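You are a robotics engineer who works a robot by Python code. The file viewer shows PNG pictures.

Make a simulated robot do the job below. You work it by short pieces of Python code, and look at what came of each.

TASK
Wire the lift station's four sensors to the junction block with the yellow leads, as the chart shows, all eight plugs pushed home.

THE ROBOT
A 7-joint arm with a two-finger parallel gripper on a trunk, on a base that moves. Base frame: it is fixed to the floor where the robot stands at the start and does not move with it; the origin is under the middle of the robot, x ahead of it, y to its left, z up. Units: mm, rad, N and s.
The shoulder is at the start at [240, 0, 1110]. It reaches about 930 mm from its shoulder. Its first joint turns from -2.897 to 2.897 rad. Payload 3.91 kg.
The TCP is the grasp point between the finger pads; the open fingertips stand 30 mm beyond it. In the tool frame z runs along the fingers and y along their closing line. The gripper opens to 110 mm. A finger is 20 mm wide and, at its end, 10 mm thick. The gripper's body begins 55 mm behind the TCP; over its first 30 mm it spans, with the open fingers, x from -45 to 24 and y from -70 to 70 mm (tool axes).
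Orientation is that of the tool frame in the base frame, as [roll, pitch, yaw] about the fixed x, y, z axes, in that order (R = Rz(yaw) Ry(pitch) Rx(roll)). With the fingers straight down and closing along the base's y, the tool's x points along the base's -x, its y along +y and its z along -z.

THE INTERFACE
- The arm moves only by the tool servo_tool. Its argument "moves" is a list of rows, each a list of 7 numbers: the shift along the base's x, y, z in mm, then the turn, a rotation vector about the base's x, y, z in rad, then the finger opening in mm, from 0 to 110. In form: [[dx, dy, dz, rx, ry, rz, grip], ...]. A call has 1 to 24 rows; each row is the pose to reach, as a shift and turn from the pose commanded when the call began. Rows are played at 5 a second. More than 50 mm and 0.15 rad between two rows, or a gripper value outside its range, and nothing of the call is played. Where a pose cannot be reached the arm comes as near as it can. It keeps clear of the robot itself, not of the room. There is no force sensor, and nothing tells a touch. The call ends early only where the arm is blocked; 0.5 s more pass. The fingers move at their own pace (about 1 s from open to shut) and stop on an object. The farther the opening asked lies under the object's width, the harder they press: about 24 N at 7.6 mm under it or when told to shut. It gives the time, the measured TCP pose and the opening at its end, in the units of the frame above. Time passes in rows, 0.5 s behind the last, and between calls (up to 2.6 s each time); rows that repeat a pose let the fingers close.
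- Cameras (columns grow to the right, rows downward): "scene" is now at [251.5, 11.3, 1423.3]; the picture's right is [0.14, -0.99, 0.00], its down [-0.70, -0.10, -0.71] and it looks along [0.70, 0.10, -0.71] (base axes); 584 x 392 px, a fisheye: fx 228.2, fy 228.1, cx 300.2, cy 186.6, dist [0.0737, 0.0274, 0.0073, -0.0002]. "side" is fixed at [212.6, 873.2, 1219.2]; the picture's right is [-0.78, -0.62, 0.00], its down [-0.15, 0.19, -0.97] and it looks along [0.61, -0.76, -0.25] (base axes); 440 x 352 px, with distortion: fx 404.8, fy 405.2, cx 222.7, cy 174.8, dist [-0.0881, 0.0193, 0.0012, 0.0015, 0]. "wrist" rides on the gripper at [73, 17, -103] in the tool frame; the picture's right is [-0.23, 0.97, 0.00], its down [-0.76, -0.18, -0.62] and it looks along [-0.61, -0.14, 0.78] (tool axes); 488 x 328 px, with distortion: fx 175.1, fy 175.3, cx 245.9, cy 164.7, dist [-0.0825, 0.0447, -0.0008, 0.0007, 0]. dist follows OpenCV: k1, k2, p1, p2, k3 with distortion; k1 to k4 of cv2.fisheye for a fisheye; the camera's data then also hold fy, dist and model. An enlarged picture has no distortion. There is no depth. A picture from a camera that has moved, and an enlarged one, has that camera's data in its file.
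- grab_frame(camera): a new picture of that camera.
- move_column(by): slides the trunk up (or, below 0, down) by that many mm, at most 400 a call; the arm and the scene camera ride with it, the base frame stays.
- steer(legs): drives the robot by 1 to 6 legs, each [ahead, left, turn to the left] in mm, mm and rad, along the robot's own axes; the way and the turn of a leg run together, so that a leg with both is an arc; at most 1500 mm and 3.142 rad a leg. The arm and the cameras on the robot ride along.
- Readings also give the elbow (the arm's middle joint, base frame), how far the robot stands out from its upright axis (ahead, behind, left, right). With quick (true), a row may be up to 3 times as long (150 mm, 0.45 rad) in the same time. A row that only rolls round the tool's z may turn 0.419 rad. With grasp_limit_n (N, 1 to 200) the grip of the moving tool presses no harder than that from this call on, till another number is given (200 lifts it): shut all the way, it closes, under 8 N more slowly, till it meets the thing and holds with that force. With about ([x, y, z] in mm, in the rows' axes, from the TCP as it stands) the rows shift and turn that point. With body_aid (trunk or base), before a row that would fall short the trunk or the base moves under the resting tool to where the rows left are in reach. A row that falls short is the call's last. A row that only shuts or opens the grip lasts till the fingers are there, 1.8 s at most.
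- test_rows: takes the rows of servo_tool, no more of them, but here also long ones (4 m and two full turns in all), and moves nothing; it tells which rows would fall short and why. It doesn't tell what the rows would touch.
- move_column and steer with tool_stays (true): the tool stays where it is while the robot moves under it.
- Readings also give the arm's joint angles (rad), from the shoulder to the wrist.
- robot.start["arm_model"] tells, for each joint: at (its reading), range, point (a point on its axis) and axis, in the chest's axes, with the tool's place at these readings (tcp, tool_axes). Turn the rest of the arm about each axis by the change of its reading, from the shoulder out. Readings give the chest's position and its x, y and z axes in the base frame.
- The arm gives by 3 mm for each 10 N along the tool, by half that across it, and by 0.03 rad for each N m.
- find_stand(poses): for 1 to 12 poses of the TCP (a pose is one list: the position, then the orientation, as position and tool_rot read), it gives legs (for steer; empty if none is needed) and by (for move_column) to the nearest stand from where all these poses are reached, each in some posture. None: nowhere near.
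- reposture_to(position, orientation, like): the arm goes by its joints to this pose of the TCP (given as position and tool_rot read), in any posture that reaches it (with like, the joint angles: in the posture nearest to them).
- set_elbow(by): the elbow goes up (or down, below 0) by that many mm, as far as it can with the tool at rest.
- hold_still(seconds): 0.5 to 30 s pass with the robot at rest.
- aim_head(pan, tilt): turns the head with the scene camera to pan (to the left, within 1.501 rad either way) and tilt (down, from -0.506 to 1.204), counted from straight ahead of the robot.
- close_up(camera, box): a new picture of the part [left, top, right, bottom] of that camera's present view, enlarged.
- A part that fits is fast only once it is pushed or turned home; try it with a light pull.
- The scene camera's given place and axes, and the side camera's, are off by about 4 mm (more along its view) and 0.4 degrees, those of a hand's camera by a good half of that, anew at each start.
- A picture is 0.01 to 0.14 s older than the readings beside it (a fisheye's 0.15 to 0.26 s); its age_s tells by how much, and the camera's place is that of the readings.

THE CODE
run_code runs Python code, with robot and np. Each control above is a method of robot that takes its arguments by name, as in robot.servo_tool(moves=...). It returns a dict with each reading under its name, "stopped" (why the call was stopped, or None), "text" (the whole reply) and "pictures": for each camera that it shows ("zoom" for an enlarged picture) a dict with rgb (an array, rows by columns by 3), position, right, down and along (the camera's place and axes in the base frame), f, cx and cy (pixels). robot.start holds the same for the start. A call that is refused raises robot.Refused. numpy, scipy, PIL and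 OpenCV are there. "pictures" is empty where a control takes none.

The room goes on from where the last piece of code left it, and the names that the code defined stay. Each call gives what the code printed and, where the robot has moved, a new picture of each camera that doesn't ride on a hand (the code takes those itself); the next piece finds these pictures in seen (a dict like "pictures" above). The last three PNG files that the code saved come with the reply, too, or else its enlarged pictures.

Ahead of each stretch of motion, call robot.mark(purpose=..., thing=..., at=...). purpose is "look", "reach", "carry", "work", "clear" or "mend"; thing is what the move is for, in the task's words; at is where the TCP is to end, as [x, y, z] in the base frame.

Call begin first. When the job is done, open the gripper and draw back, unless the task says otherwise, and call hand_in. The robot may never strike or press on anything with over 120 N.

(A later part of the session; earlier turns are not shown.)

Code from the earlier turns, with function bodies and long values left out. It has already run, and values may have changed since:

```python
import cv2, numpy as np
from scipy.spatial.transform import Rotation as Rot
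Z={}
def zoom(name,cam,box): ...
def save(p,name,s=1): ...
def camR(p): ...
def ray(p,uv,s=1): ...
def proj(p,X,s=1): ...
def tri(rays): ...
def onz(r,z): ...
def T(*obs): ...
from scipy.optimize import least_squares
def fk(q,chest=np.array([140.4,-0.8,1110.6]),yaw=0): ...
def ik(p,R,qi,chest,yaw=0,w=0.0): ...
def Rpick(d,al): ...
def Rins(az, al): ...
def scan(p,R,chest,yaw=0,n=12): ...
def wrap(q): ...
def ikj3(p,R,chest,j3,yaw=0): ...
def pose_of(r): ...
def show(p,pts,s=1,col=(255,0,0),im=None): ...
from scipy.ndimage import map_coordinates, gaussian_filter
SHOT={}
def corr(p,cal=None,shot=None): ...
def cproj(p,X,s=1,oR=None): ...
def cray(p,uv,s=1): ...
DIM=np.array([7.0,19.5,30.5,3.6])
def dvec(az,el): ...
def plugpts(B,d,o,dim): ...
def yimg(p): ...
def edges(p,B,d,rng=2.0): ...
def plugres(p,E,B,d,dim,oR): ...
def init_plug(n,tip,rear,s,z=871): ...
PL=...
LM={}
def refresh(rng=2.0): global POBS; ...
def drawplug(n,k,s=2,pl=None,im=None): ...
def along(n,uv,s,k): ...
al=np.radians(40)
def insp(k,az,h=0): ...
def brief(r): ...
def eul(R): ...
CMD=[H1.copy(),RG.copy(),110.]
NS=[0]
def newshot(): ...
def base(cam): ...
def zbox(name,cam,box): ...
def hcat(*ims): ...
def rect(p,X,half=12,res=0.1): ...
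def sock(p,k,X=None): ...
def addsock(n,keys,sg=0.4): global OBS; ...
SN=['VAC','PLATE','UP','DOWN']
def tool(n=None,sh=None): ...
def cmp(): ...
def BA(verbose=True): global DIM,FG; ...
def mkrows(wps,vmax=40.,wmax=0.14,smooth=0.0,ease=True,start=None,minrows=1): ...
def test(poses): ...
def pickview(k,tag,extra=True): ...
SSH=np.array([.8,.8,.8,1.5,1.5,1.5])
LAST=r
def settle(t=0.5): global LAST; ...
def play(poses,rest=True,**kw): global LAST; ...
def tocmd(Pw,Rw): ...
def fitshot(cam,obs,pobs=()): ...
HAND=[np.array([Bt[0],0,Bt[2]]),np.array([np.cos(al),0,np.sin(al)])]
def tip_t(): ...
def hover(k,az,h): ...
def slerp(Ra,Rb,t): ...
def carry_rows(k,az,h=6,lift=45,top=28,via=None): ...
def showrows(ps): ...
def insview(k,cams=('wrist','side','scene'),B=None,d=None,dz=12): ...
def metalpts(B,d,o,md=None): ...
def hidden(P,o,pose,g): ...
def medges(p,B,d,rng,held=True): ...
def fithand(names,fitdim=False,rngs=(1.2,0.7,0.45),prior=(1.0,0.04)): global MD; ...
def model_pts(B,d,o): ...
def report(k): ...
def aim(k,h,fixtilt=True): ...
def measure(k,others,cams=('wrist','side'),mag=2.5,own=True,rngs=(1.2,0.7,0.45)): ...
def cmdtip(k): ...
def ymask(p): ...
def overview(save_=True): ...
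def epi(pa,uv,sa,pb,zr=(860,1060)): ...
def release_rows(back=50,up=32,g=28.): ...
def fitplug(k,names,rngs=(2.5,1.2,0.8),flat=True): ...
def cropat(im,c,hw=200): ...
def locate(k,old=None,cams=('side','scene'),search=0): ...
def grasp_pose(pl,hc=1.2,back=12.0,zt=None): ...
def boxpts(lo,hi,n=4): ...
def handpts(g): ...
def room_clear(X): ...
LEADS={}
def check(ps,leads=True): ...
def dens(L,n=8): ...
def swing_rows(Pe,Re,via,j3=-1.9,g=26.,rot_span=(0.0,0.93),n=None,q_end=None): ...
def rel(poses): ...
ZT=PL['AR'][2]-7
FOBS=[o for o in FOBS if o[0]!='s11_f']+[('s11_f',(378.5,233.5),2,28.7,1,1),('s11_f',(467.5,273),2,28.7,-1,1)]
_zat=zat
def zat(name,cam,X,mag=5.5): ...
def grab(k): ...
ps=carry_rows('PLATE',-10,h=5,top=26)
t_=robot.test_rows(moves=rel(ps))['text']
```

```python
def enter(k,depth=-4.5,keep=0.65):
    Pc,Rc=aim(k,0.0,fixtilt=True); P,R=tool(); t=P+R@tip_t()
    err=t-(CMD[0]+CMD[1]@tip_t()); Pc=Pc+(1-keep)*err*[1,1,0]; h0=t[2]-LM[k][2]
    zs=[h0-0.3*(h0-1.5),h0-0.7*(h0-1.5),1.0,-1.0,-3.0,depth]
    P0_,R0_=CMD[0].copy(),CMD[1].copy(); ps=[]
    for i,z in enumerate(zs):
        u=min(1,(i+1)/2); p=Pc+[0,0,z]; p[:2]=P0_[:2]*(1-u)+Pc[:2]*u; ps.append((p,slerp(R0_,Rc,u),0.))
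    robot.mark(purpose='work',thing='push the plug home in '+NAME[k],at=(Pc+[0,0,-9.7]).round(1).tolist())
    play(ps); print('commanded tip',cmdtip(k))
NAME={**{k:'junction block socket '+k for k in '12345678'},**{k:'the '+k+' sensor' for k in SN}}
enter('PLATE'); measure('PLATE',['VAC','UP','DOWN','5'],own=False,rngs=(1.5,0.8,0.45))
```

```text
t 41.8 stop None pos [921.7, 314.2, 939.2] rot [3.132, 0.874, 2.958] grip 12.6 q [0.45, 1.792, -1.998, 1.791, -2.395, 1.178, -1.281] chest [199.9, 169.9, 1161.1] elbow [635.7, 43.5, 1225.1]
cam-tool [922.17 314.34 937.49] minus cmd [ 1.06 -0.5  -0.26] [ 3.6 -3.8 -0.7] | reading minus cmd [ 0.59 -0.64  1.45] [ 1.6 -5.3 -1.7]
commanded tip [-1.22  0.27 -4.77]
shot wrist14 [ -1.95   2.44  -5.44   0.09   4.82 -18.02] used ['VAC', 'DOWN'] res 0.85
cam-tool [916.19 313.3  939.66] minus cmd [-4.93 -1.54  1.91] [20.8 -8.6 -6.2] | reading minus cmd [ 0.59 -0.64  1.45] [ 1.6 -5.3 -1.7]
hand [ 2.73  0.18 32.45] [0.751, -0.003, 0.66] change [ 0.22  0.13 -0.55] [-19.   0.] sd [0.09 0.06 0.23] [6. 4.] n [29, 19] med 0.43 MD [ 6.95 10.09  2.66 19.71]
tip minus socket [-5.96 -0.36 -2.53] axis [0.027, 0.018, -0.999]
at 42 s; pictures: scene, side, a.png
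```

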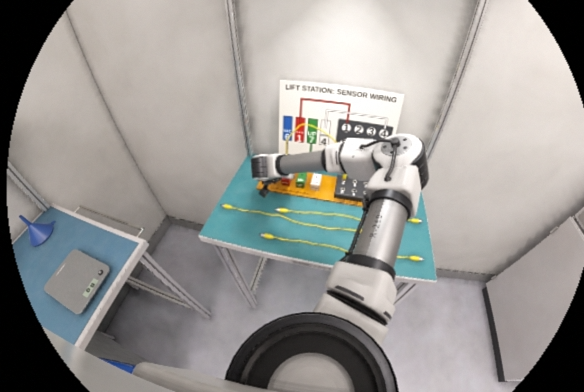

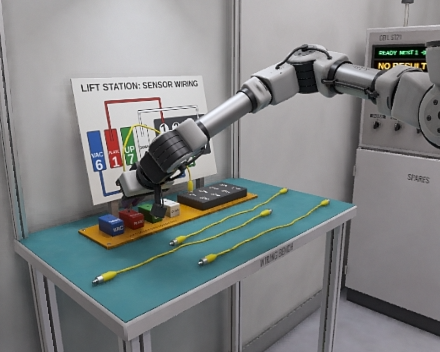

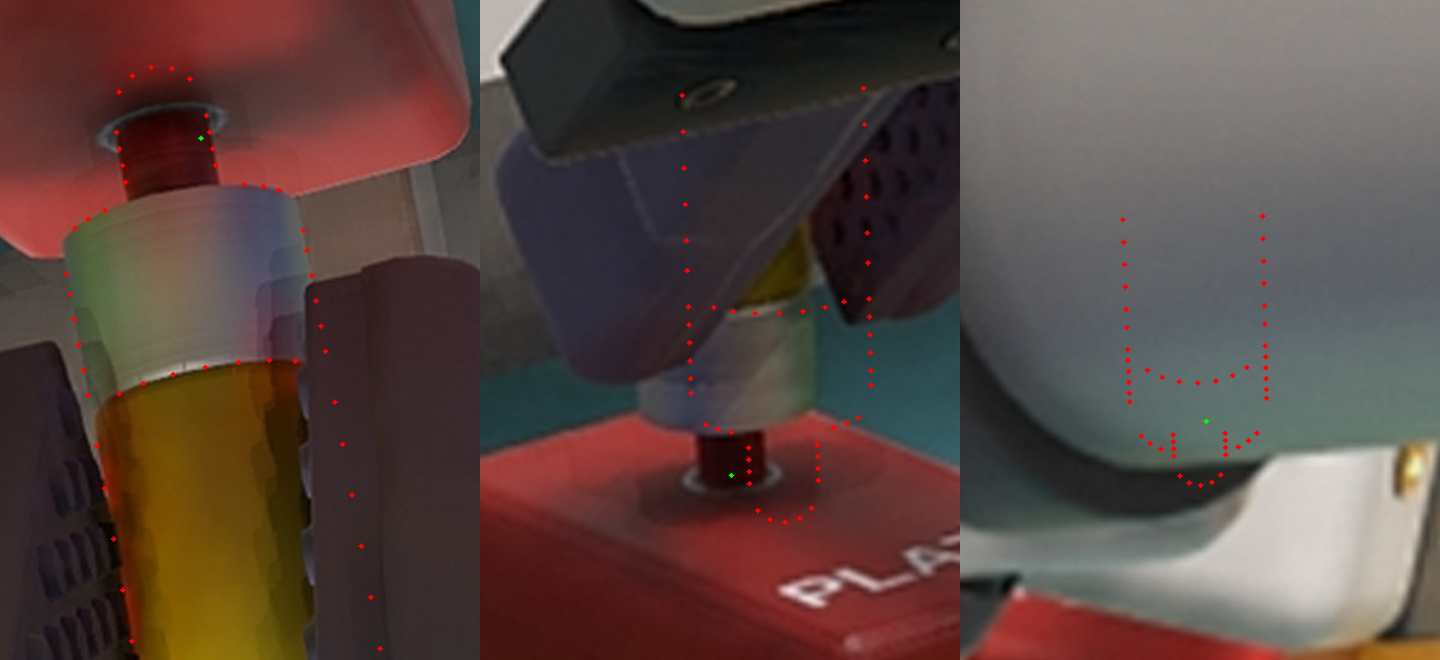

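```python
SHOT.pop('wrist14'); HAND[:]=[np.array([2.51,0.05,33.0]),np.array([0.764,-0.004,0.645])/np.linalg.norm([0.764,-0.004,0.645])]
def press(k,to=-16.0):
    z0=cmdtip(k)[2]; Pc,Rc=CMD[0].copy(),CMD[1].copy(); n=max(2,int(np.ceil((z0-to)/2.3)))
    u=np.cumsum([1]*(n-1)+[0.6]); play([(Pc+[0,0,(to-z0)*x/u[-1]],Rc,0.) for x in u]); print('commanded tip',cmdtip(k))
def seatview(k,cams=('wrist','side','scene')): insview(k,cams,B=LM[k]+[0,0,9.95],d=np.array([0,0,-1.]))
press('PLATE'); seatview('PLATE')
```

```text
t 43.3 stop None pos [920.9, 314.7, 933.4] rot [3.131, 0.885, 2.96] grip 12.6 q [0.447, 1.778, -2.011, 1.789, -2.421, 1.182, -1.265] chest [198.4, 170.0, 1160.9] elbow [633.3, 45.8, 1218.2]
cam-tool [920.38 314.4  930.75] minus cmd [-0.73 -0.44  4.24] [  2.1 -15.4  -0.9] | reading minus cmd [-0.21 -0.14  6.89] [  0.3 -16.3   1. ]
commanded tip [ -1.23   0.27 -16.  ]
at 43 s; pictures: scene, side, a.png
```

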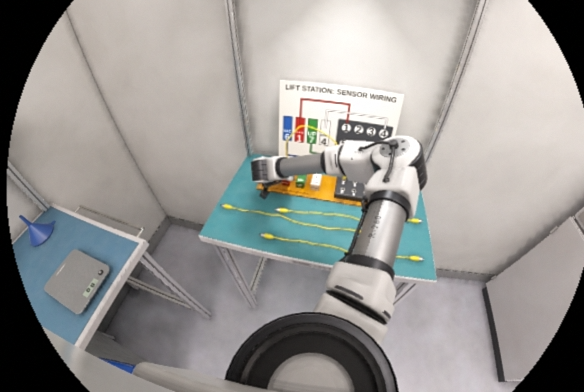

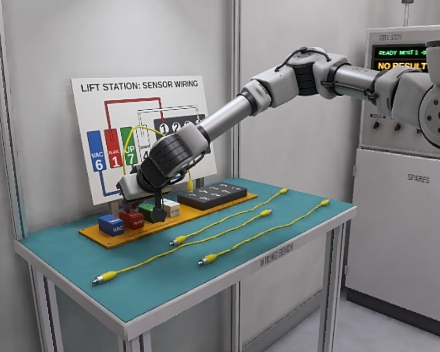

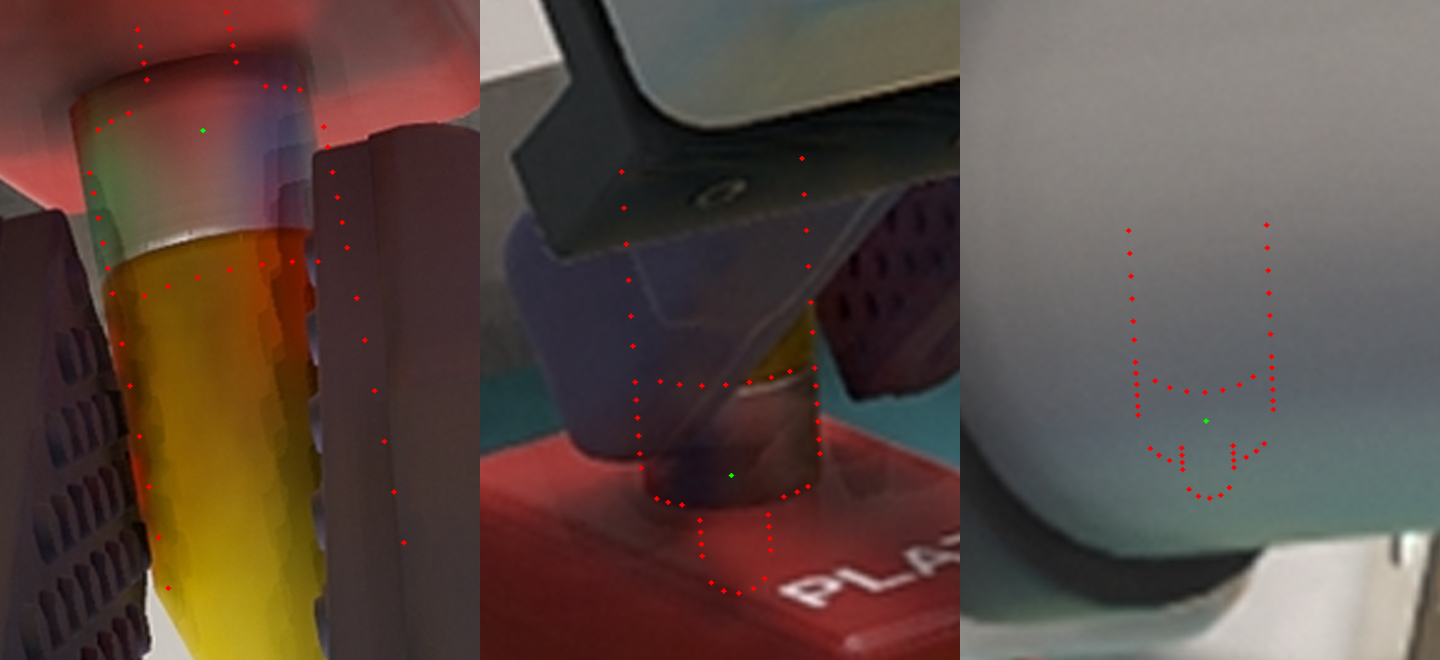

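```python
def pull(k,to=-7.6):
    z0=cmdtip(k)[2]; Pc,Rc=CMD[0].copy(),CMD[1].copy()
    robot.mark(purpose='work',thing='light pull on the plug in '+NAME[k],at=(Pc+[0,0,to-z0]).round(1).tolist())
    play([(Pc+[0,0,(to-z0)*x],Rc,0.) for x in(0.4,0.78,1)]); print('commanded tip',cmdtip(k))
pull('PLATE'); seatview('PLATE',('wrist','side'))
```

```text
t 44.6 stop None pos [921.4, 314.6, 933.7] rot [3.133, 0.874, 2.959] grip 12.6 q [0.449, 1.785, -2.005, 1.789, -2.402, 1.176, -1.276] chest [200.7, 169.5, 1161.2] elbow [634.9, 38.7, 1223.4]
cam-tool [922.19 314.29 931.22] minus cmd [ 1.08 -0.55 -3.7 ] [ 1.7 -3.4 -0.1] | reading minus cmd [ 0.29 -0.24 -1.21] [ 1.  -5.2 -1.5]
commanded tip [-1.23  0.27 -7.6 ]
at 45 s; pictures: scene, side, a.png
```

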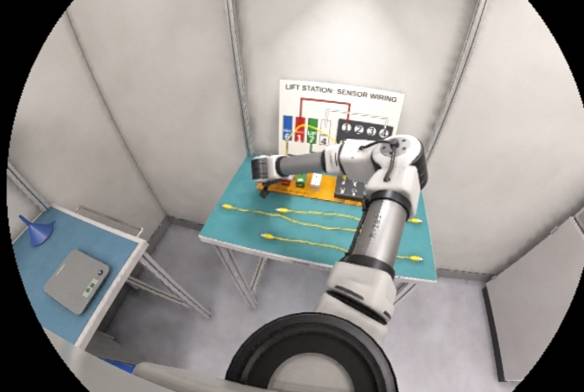

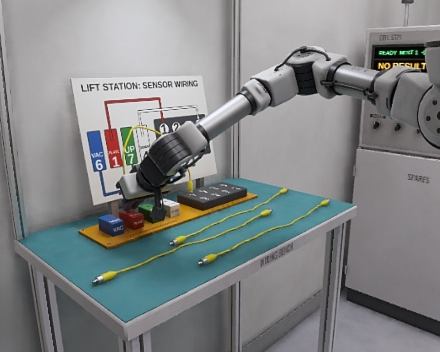

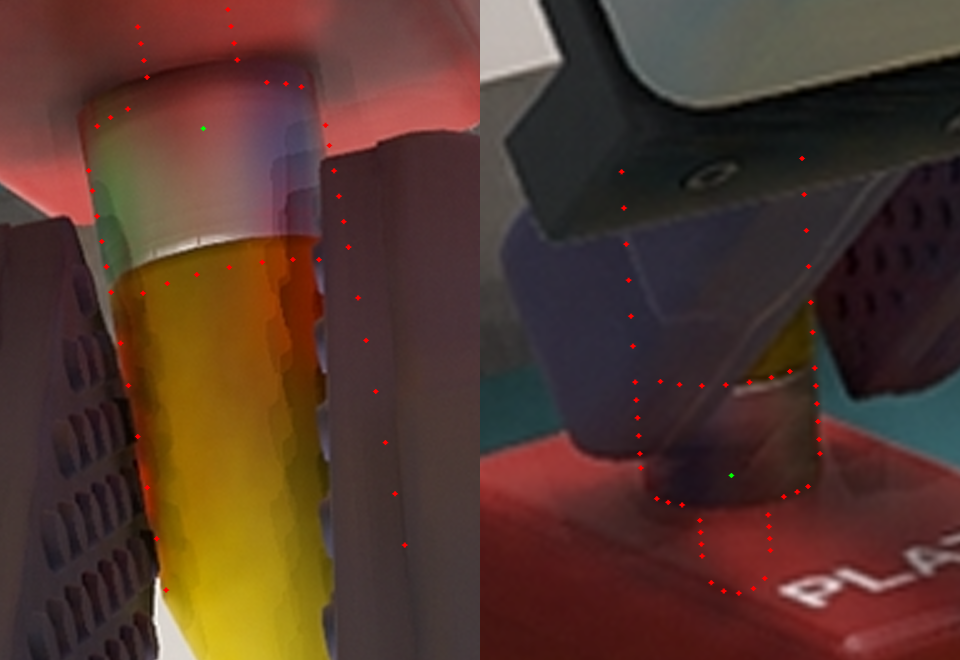

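```python
ps=release_rows(back=45,up=26,g=24.)
robot.mark(purpose='clear',thing='plug in the PLATE sensor',at=ps[-1][0].round(1).tolist())
r=play(ps,rest=False)
def arch(a,b,h,n=30):
    t=np.linspace(0,np.pi,n); A=LM[a]; B=LM[b]; X=A+(B-A)*((1-np.cos(t))/2)[:,None]; X[:,2]+=40+h*np.sin(t)
    return np.vstack([X,dens([A,A+[0,0,40]]),dens([B,B+[0,0,40]])])
LEADS['A']=arch('PLATE','1',165)
def hoverpick(k): 
    G,RG=grasp_pose(PL[k]); return G+[0,0,20]-dvec(PL[k][3],0)*2,RG,G
Hh,RG,G=hoverpick('BL')
ps=swing_rows(Hh,RG,[(822,303,962)],g=24.); check(ps); test(ps)
s,c=overview()
```

```text
t 46.5 stop None pos [875.1, 323.3, 961.1] rot [3.133, 0.874, 2.959] grip 23.5 q [0.48, 1.85, -1.958, 1.951, -2.365, 1.274, -1.213] chest [201.0, 169.4, 1161.1] elbow [624.5, 39.6, 1248.3]
cam-tool [873.63 322.31 960.08] minus cmd [-3.15 -0.21 -0.84] [ 2.2 -3.3 -1.7] | reading minus cmd [-1.67  0.78  0.19] [ 1.  -5.2 -1.5]
q end [ 0.89  1.68 -1.9   1.81 -0.91  0.76 -1.06]
turn 2.01 way 124.0
clear {'fing/bench': (21, 15)}
rows 16 max step [9.37, 0.138]
every row is in reach
at 47 s; pictures: scene, side, a.png, b.png
```

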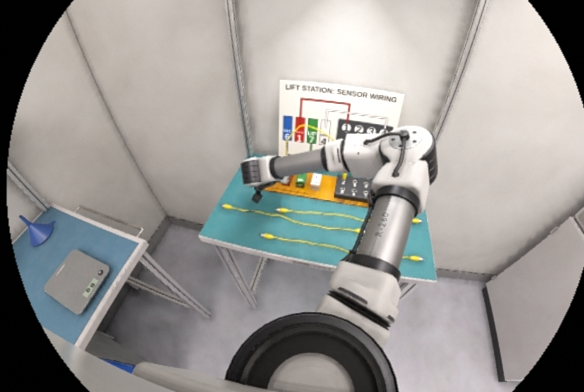

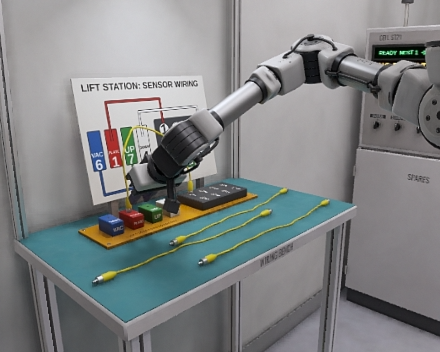

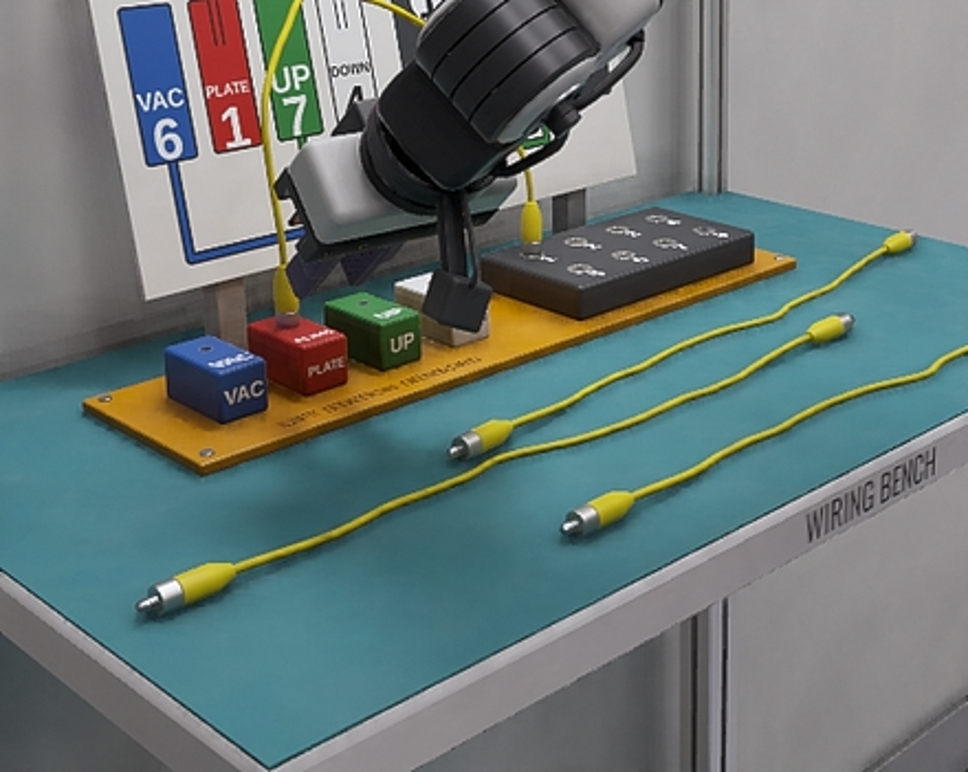

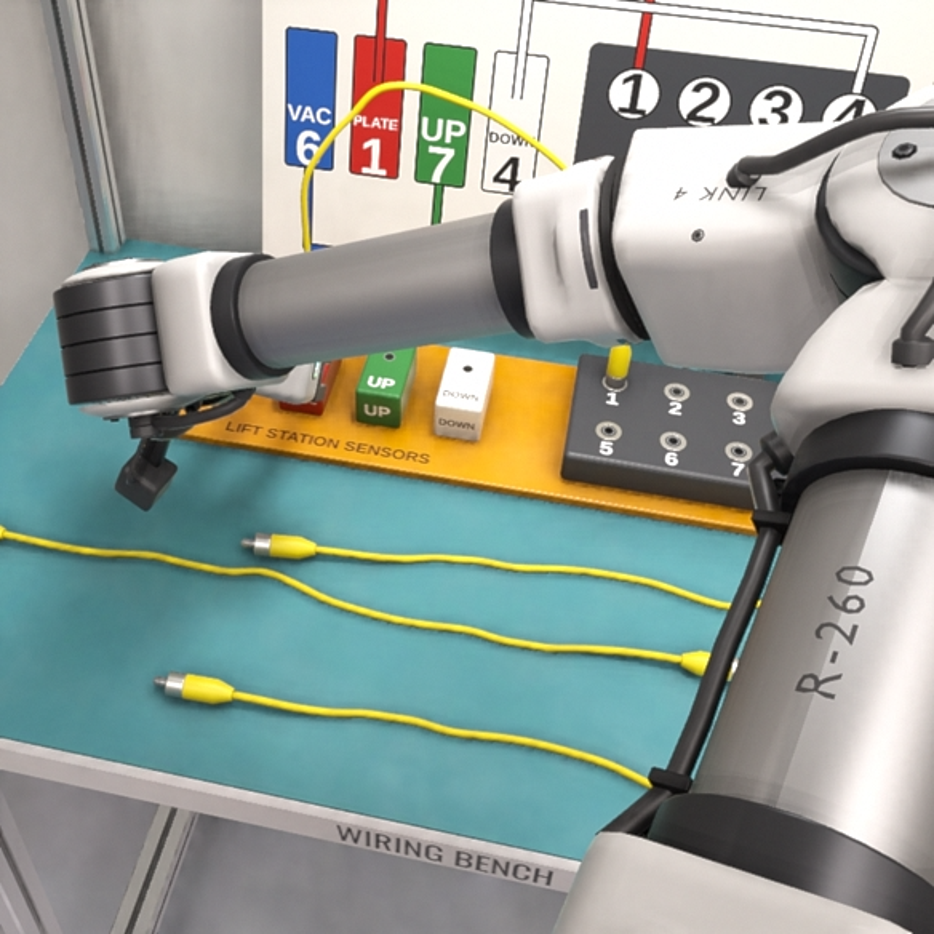

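```python
def sock(p,k,X=None,span=3):
    X=np.array(LM[k] if X is None else X)
    if 'gray' not in p: p['gray']=gaussian_filter(p['rgb'].astype(float).mean(2),0.7)
    g=p['gray']; r0,r1=(5.0,9.2) if k.isdigit() else (2.2,5.5)
    rr,th=np.meshgrid(np.linspace(r0,r1,16),np.linspace(0,2*np.pi,48,endpoint=False))
    off=np.c_[(rr*np.cos(th)).ravel(),(rr*np.sin(th)).ravel(),0*rr.ravel()]; oR=corr(p)
    v=X-oR[0]; e1=np.array([v[0],v[1],0]); e1/=np.linalg.norm(e1); e2=np.array([-e1[1],e1[0],0]); k1=min(np.linalg.norm(v)/abs(v[2]),3.5)
    def val(c):
        uv=cproj(p,X+c[0]*e1+c[1]*e2+off,oR=oR); return map_coordinates(g,[uv[:,1],uv[:,0]],order=1,mode='nearest').reshape(48,16)
    def cost(c):
        v=val(c); m=v.mean(0); return np.abs(v-m).mean()/(m.std()+1)
    cs=[(cost((a,b)),a,b) for a in np.arange(-span*k1,span*k1+.1,.6) for b in np.arange(-span,span+.1,.5)]
    c=np.array(min(cs)[1:])
    s=least_squares(lambda c:(lambda v:(v[:24]-v[24:]).ravel())(val(c)),c,loss='soft_l1',f_scale=8,x_scale=0.1)
    Xn=X+s.x[0]*e1+s.x[1]*e2; return cproj(p,Xn)[0],Xn,cost(s.x)
def fitshot(cam,obs,pobs=(),free=None,cmdw=1.5):
    key=cam+str(NS[0]); Pr,Rr=pose_of(LAST)
    def prior(x):
        P,R=tool(None,{key:x}); return np.r_[x/SSH,(P-Pr)/0.8,Rot.from_matrix(R@Rr.T).as_rotvec()/0.0015,(P-CMD[0])/cmdw]
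    SHOT[key]=least_squares(prior,np.zeros(6)).x; O=[]
    for it in range(3):
        O=[(n,k,sock(Z[n],k,span=2.5 if it==0 else 1.5)) for n,k in obs]; O=[o for o in O if o[2][2]<0.42]
        E=[(n,k,edges(Z[n],PL[k][:3],dvec(*PL[k][3:]),[2.5,1.2,0.8][it])) for n,k in pobs]; E=[e for e in E if len(e[2])>6]
        def f(x):
            sh={key:x[:6]}; r=[(cproj(Z[n],LM[k],1,corr(Z[n],None,sh))[0]-s[0])/0.5 for n,k,s in O]
            for n,k,e in E:
                v=PL[k]+(np.r_[x[6:8],0,x[8]/100,0] if k==free else 0); r+=[plugres(Z[n],e,v[:3],dvec(*v[3:]),DIM,corr(Z[n],None,sh))/(0.7 if k==free else 2)]
            return np.concatenate(r+[prior(x[:6]),x[6:]/[0.7,0.7,5]])
        s=least_squares(f,np.r_[SHOT[key],0,0,0],loss='cauchy',f_scale=4 if it==0 else 2.5); SHOT[key]=s.x[:6]
        if free: PL[free]=PL[free]+np.r_[s.x[6:8],0,s.x[8]/100,0]
        if not O and not E: break
    print('shot',key,s.x[:6],'used',[o[1] for o in O],[(e[1],len(e[2])) for e in E],'res',np.abs(s.fun[:-18]).max().round(2) if len(s.fun)>18 else None)
def prepick(k,socks=(),plugs=()):
    n=NS[0]; zat('w%d_a'%n,'wrist',PL[k][:3],4.5)
    for j in socks: zat('w%d_%s'%(n,j),'wrist',LM[j],4)
    for j in plugs: zat('w%d_%s'%(n,j),'wrist',PL[j][:3],4.5)
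    old=PL[k].copy()
    fitshot('wrist',[('w%d_%s'%(n,j),j) for j in socks],[('w%d_a'%n,k)]+[('w%d_%s'%(n,j),j) for j in plugs],free=k); cmp()
    P,R=tool(); G,RG=grasp_pose(PL[k]); print('plug change',PL[k]-old,'step',G-P,(Rot.from_matrix(RG@R.T).as_rotvec()*1000).round())
    pickview(k,0); save(base('wrist'),'c.png',1.6)
robot.mark(purpose='reach',thing='left plug of the second yellow lead',at=G.round(1).tolist())
r=play(ps)
PL['BL2']=PL['BL'].copy(); prepick('BL2',plugs=['DL'])
```

```text
t 50.4 stop None pos [792.1, 284.9, 911.1] rot [3.14, -0.7, 1.585] grip 23.5 q [0.953, 1.33, -1.621, 1.801, -1.306, 1.075, -0.862] chest [200.1, 169.6, 1161.3] elbow [530.9, -95.5, 1075.9]
cam-tool [791.5  285.34 910.6 ] minus cmd [0.27 0.41 0.71] [ 3.5 -0.2 -0.4] | reading minus cmd [ 0.87 -0.03  1.21] [ 1.9 -1.2 -0.1]
shot wrist18 [ 0.66 -0.    0.7   0.79 -0.92 -0.05] used [] [('BL2', 25), ('DL', 25)] res 0.69
cam-tool [792.14 285.15 909.78] minus cmd [ 0.91  0.21 -0.11] [ 2.6 -1.  -0.4] | reading minus cmd [ 0.87 -0.03  1.21] [ 1.9 -1.2 -0.1]
plug change [-0.58  0.1   0.    0.01  0.  ] step [ -1.26   1.89 -19.89] [-3.  1. 11.]
at 50 s; pictures: scene, side, a.png, b.png, c.png
```

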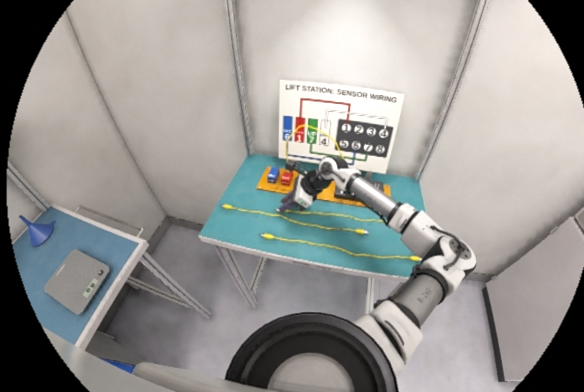

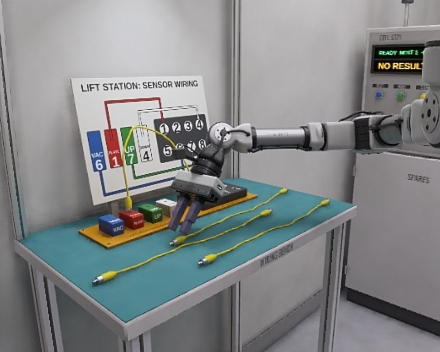

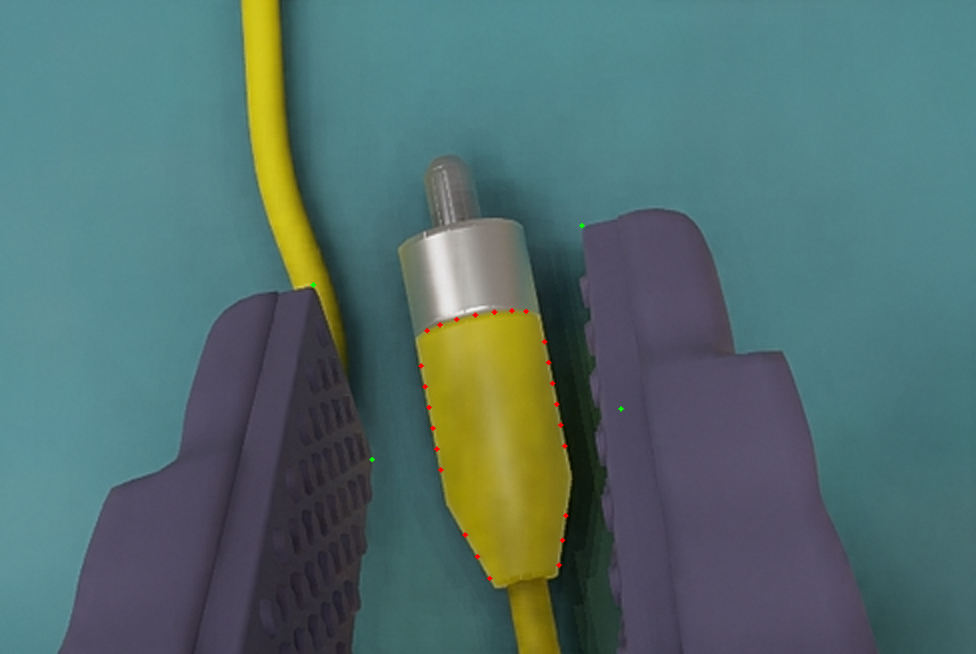

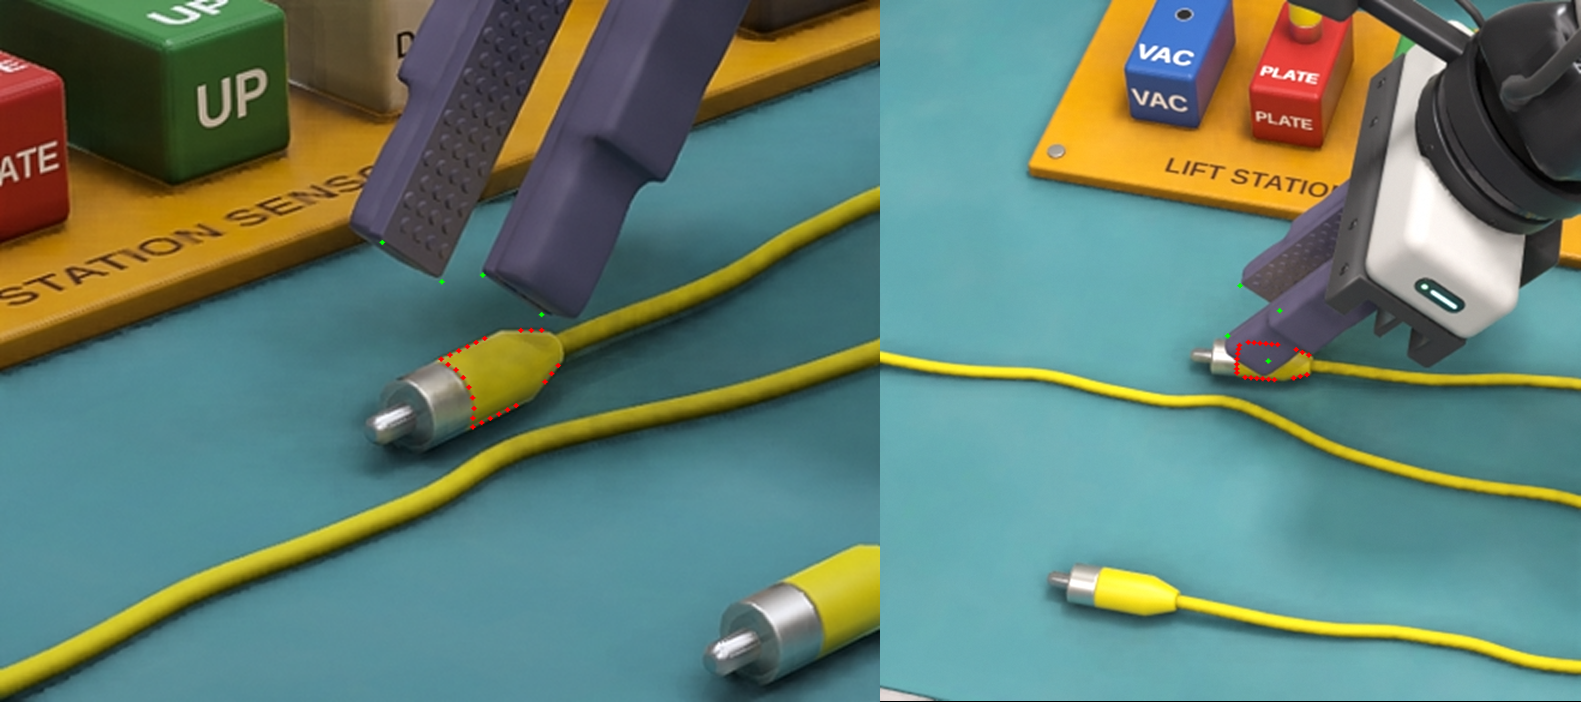

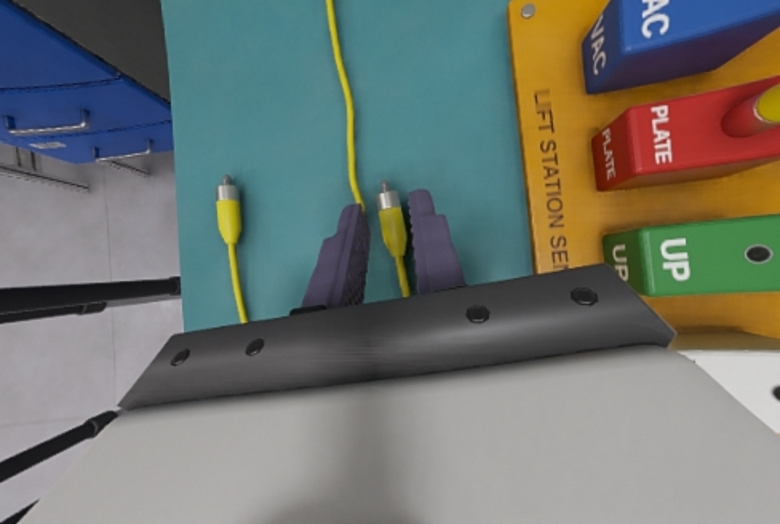

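```python
def benchmap(nm,cen,half=45,res=0.12,z=None):
    z=ZT+2.4 if z is None else z
    return rect(Z[nm],np.array([cen[0],cen[1],z]),half,res).copy()
def footprint(im,cen,G,RG,g,half=45,res=0.12):
    for sy in(-1,1):
        X=boxpts([-10,sy*(g/2+0.9),0],[10,sy*(g/2+10.5),30],25)@RG.T+G; X=X[X[:,2]<ZT+5.5]
        uv=np.c_[(cen[1]-X[:,1]+half)/res,(cen[0]-X[:,0]+half)/res].astype(np.int32); cv2.polylines(im,[cv2.convexHull(uv)],True,(255,0,0),1)
    return im
n=NS[0]; G,RG=grasp_pose(PL['BL2']); cen=PL['BL2'][:3]
save(hcat(*[footprint(benchmap(nm%n,cen),cen,G,RG,23.5) for nm in('c%d_f','s%d_f')]),'a.png')
```

```text
at 50 s; pictures: a.png
```

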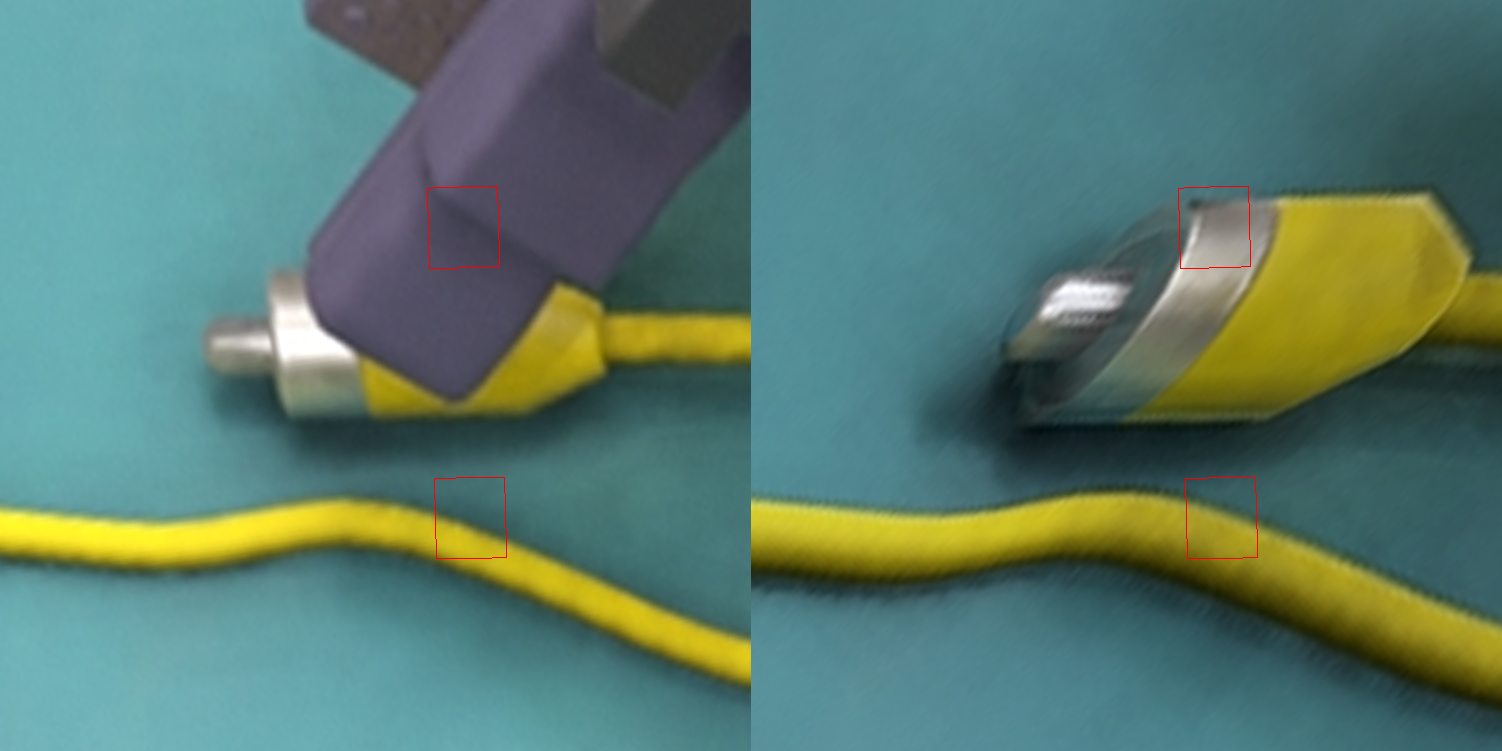

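```python
def grab(k,shift=(0,0,0),g=None,back=12.0):
    G,RG=grasp_pose(PL[k],back=back); Gc,Rc=tocmd(G+np.array(shift),RG); g=CMD[2] if g is None else g
    ps=mkrows([(Gc,Rc,g)],vmax=10 if g==CMD[2] else 6.5)
    ps=[(np.r_[CMD[0][:2]+(Gc-CMD[0])[:2]*min(1,(i+1)/2),p[2]],R,g) for i,(p,R,_) in enumerate(ps)]+[(Gc,Rc,0.)]
    play(ps); fitshot('wrist',[])
    P,R=tool(); Bt=R.T@(PL[k][:3]-P); print('in hand from bench pose',Bt)
    d=np.array([np.cos(al),0,np.sin(al)]); HAND[:]=[np.array([2.6,0,33.4])+d*(back-12),d]
    n=NS[0]; p=zat('w%d_h'%n,'wrist',P+R@HAND[0],6); fithand(['w%d_h'%n],rngs=(2.0,1.0,0.5),prior=(0.8,0.015))
    B=P+R@HAND[0]; save(show(p,cproj(p,model_pts(B,R@HAND[1],corr(p)[0]),2),2),'a.png')
    save(hcat(cv2.resize(zat('s%d_h'%n,'side',B,6)['rgb'],None,fx=1.6,fy=1.6),zat('c%d_h'%n,'scene',B,6)['rgb']),'b.png')
grab('BL2',shift=(2.7,0,0),g=20.,back=12.5)
```

```text
t 52.9 stop None pos [792.6, 285.5, 889.1] rot [3.141, -0.692, 1.593] grip 12.4 q [0.944, 1.307, -1.651, 1.78, -1.325, 1.065, -0.89] chest [200.1, 169.6, 1161.3] elbow [530.8, -93.3, 1063.1]
cam-tool [791.46 285.8  888.55] minus cmd [-1.23 -0.53 -1.45] [-0.9 -0.1 -2.2] | reading minus cmd [-0.09 -0.83 -0.89] [-3.5 -1.6 -2.8]
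shot wrist19 [ 0.51 -0.12 -0.52  1.09 -1.05 -0.46] used [] [] res None
in hand from bench pose [ 4.76 -1.29 33.44]
hand [ 4.05  0.18 33.16] [0.759, 0.009, 0.651] change [ 1.06  0.18 -0.56] [-10.   9.] sd [0.2  0.08 0.51] [7. 4.] n [31] med 0.39 MD [ 6.95 10.09  2.66 19.71]
at 53 s; pictures: scene, side, a.png, b.png
```

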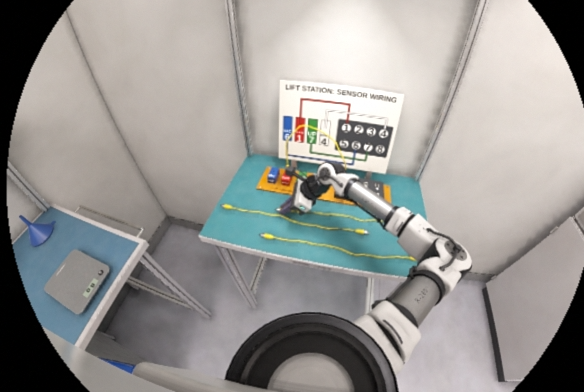

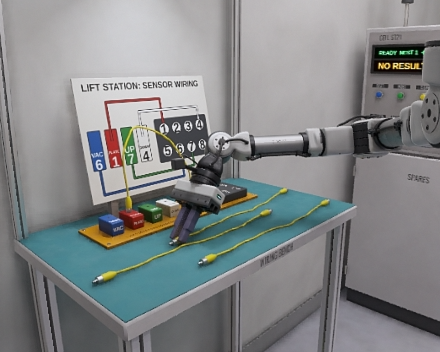

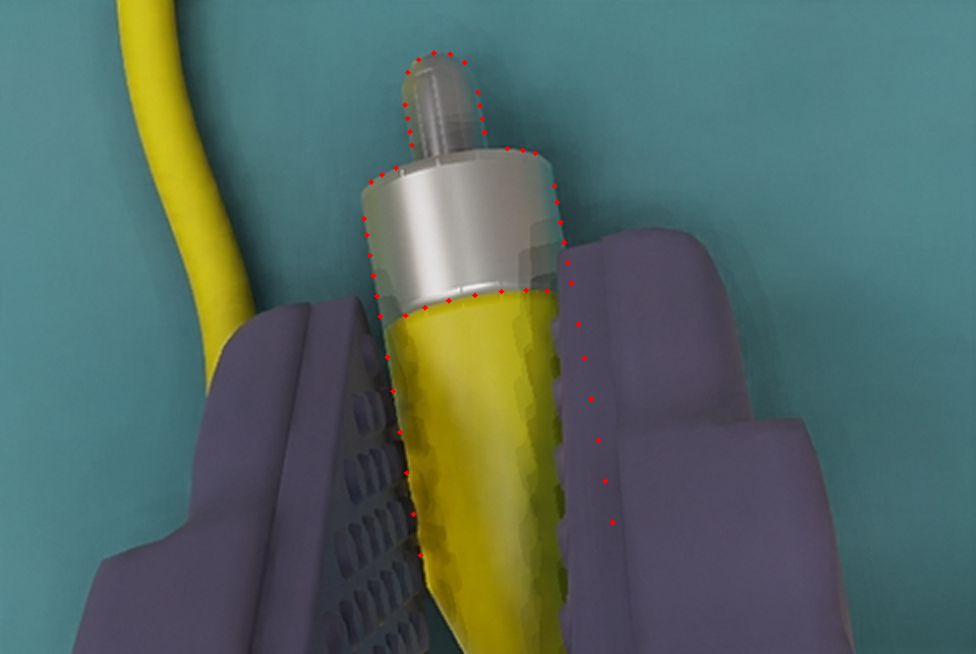

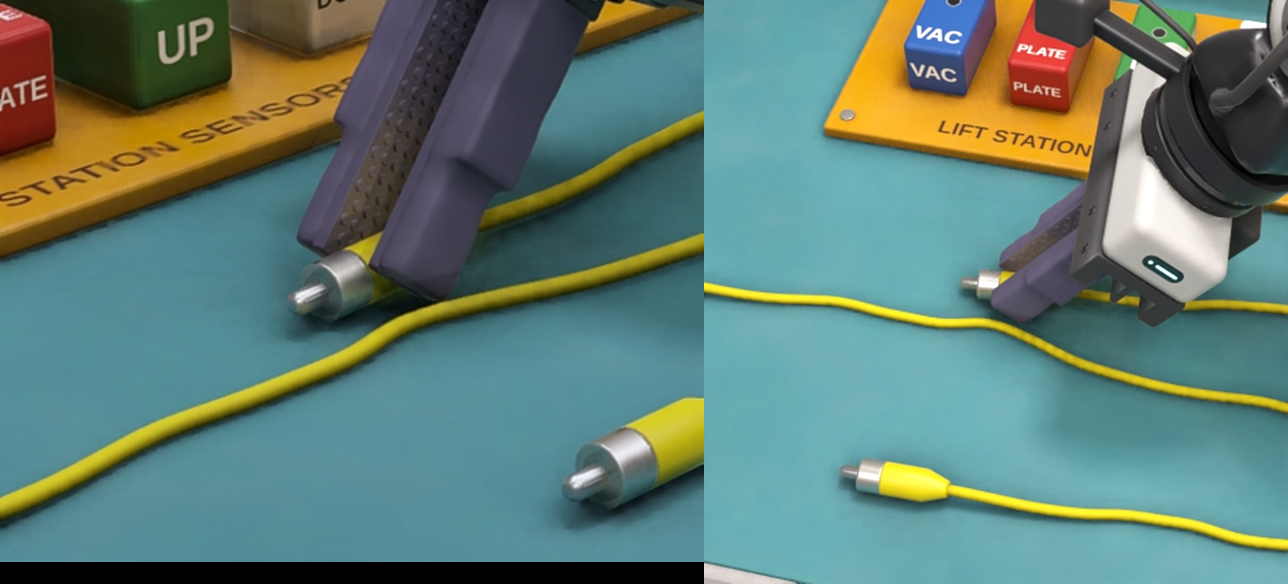

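```python
def carry(k,az,**kw):
    ps=carry_rows(k,az,**kw); check(ps); t=robot.test_rows(moves=rel(ps[:24]))['text']; print(t)
    if 'every row' not in t: return ps
    robot.mark(purpose='carry',thing='plug of the yellow lead to '+NAME[k],at=hover(k,az,-9.7)[0].round(1).tolist())
    play(ps)
if carry('DOWN',-10,h=5,top=24) is None:
    measure('DOWN',['VAC','UP','5','6'],rngs=(1.8,0.8,0.45)); save(base('wrist'),'b.png',1.6); save(overview(False)[0],'c.png',2)
```

```text
clear {'fing/bench': (13, 0), 'fing/sens': (22, 17)}
rows 18 max step [19.632, 0.128]
every row is in reach
t 57.5 stop None pos [914.1, 204.5, 951.1] rot [-3.126, 0.858, 2.974] grip 12.5 q [0.731, 1.82, -1.963, 1.915, -2.423, 1.08, -1.395] chest [200.1, 169.6, 1160.8] elbow [582.1, -39.9, 1235.6]
cam-tool [913.72 205.02 949.28] minus cmd [-0.18  0.26  0.33] [ 1.   4.9 -2.1] | reading minus cmd [ 0.2  -0.26  2.15] [-0.7  4.3 -4.9]
shot wrist20 [0.2  0.64 0.84 1.11 1.58 0.15] used ['DOWN', 'UP', '5', '6'] [] res 0.54
cam-tool [914.51 204.63 950.  ] minus cmd [ 0.61 -0.13  1.05] [ 0.5  4.2 -3.9] | reading minus cmd [ 0.2  -0.26  2.15] [-0.7  4.3 -4.9]
hand [ 4.02  0.19 33.28] [0.766, 0.012, 0.643] change [-0.02  0.01  0.12] [10.  3.] sd [0.06 0.06 0.15] [5. 4.] n [30, 29] med 0.28 MD [ 6.95 10.09  2.66 19.71]
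tip minus socket [ 0.34 -0.11  5.9 ] axis [-0.013, 0.006, -1.0]
at 57 s; pictures: scene, side, a.png, b.png, c.png
```

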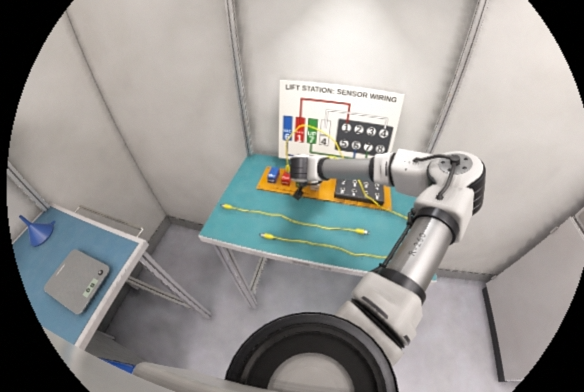

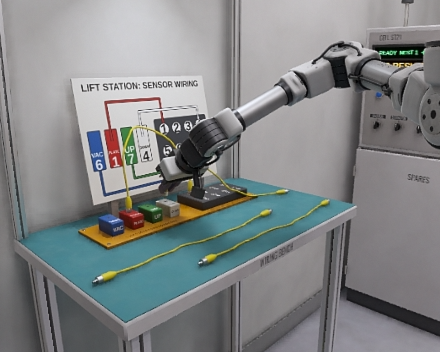

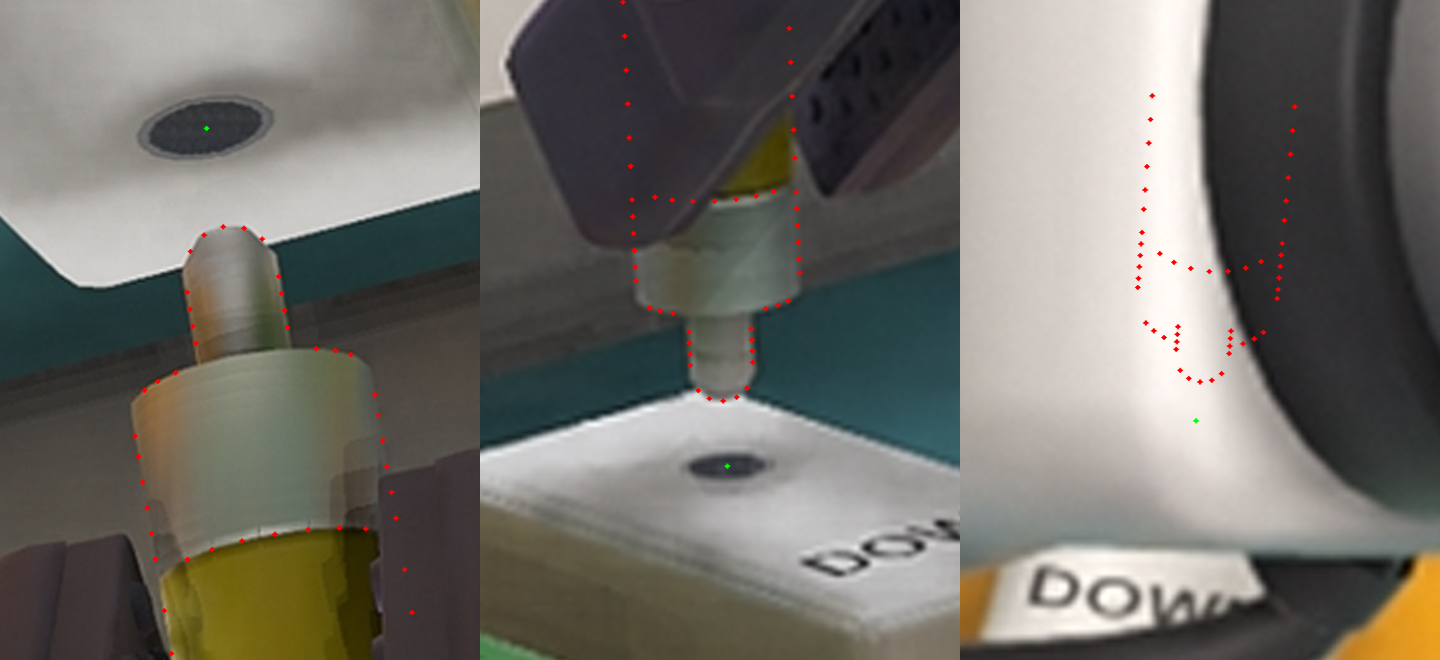

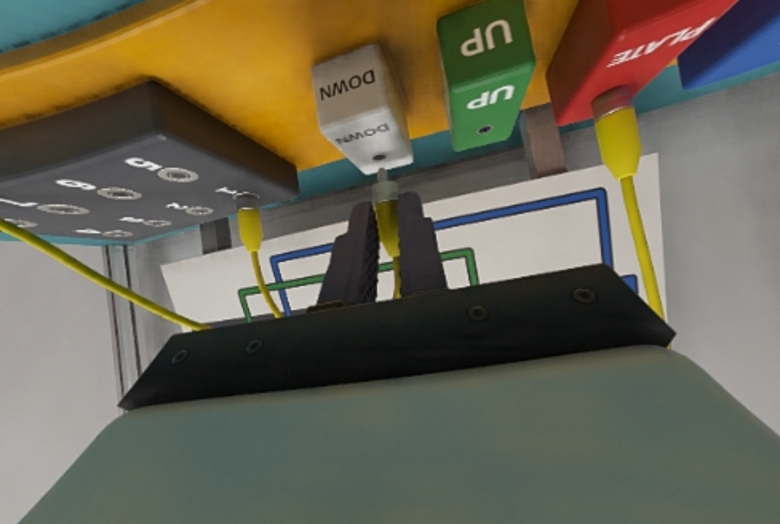

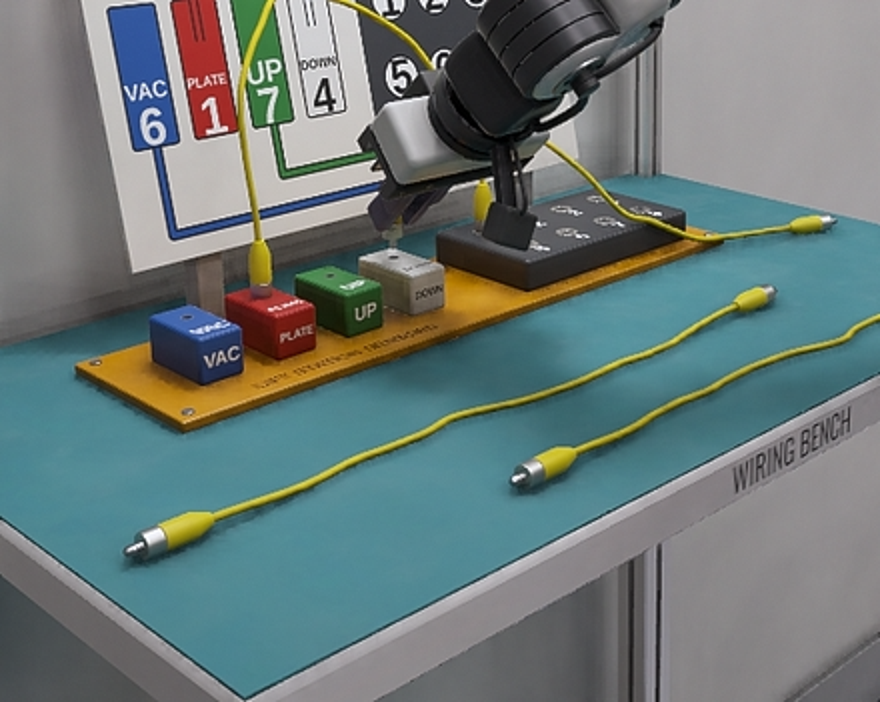

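```python
def insert(k,to=-16.0,keep=0.65):
    Pc,Rc=aim(k,0.0,fixtilt=True); P,R=tool(); t=P+R@tip_t()
    err=t-(CMD[0]+CMD[1]@tip_t()); Pc=Pc+(1-keep)*err*[1,1,0]; h0=t[2]-LM[k][2]
    zs=[h0-0.3*(h0-1.5),h0-0.7*(h0-1.5),1.0,-1.0,-3.2,-5.6,-8.0,-10.4,-12.6,-14.6,to]
    z0=(Pc+Rc@tip_t()-LM[k])[2]
    P0_,R0_=CMD[0].copy(),CMD[1].copy(); ps=[]
    for i,z in enumerate(zs):
        u=min(1,(i+1)/2); p=Pc+[0,0,z-z0*np.clip((1-z)/10,0,1)]; p[:2]=P0_[:2]*(1-u)+Pc[:2]*u; ps.append((p,slerp(R0_,Rc,u),0.))
    robot.mark(purpose='work',thing='push the plug home in '+NAME[k],at=(Pc+[0,0,-9.7]).round(1).tolist())
    play(ps); print('commanded tip',cmdtip(k)); fitshot('wrist',[],cmdw=50)
insert('DOWN'); seatview('DOWN',('wrist','side'))
```

```text
t 60.3 stop None pos [913.0, 204.4, 934.6] rot [-3.13, 0.896, 2.974] grip 12.5 q [0.724, 1.782, -1.997, 1.918, -2.519, 1.094, -1.344] chest [199.8, 169.4, 1160.3] elbow [586.8, -44.1, 1219.6]
cam-tool [913.29 205.14 932.89] minus cmd [0.18 0.09 5.21] [  1.  -16.5  -1.5] | reading minus cmd [-0.12 -0.64  6.91] [  1.2 -20.3  -1.8]
commanded tip [ -0.27   0.13 -16.  ]
shot wrist21 [-0.25  0.79 -0.04  1.97 -0.06 -0.67] used [] [] res None
at 60 s; pictures: scene, side, a.png
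```

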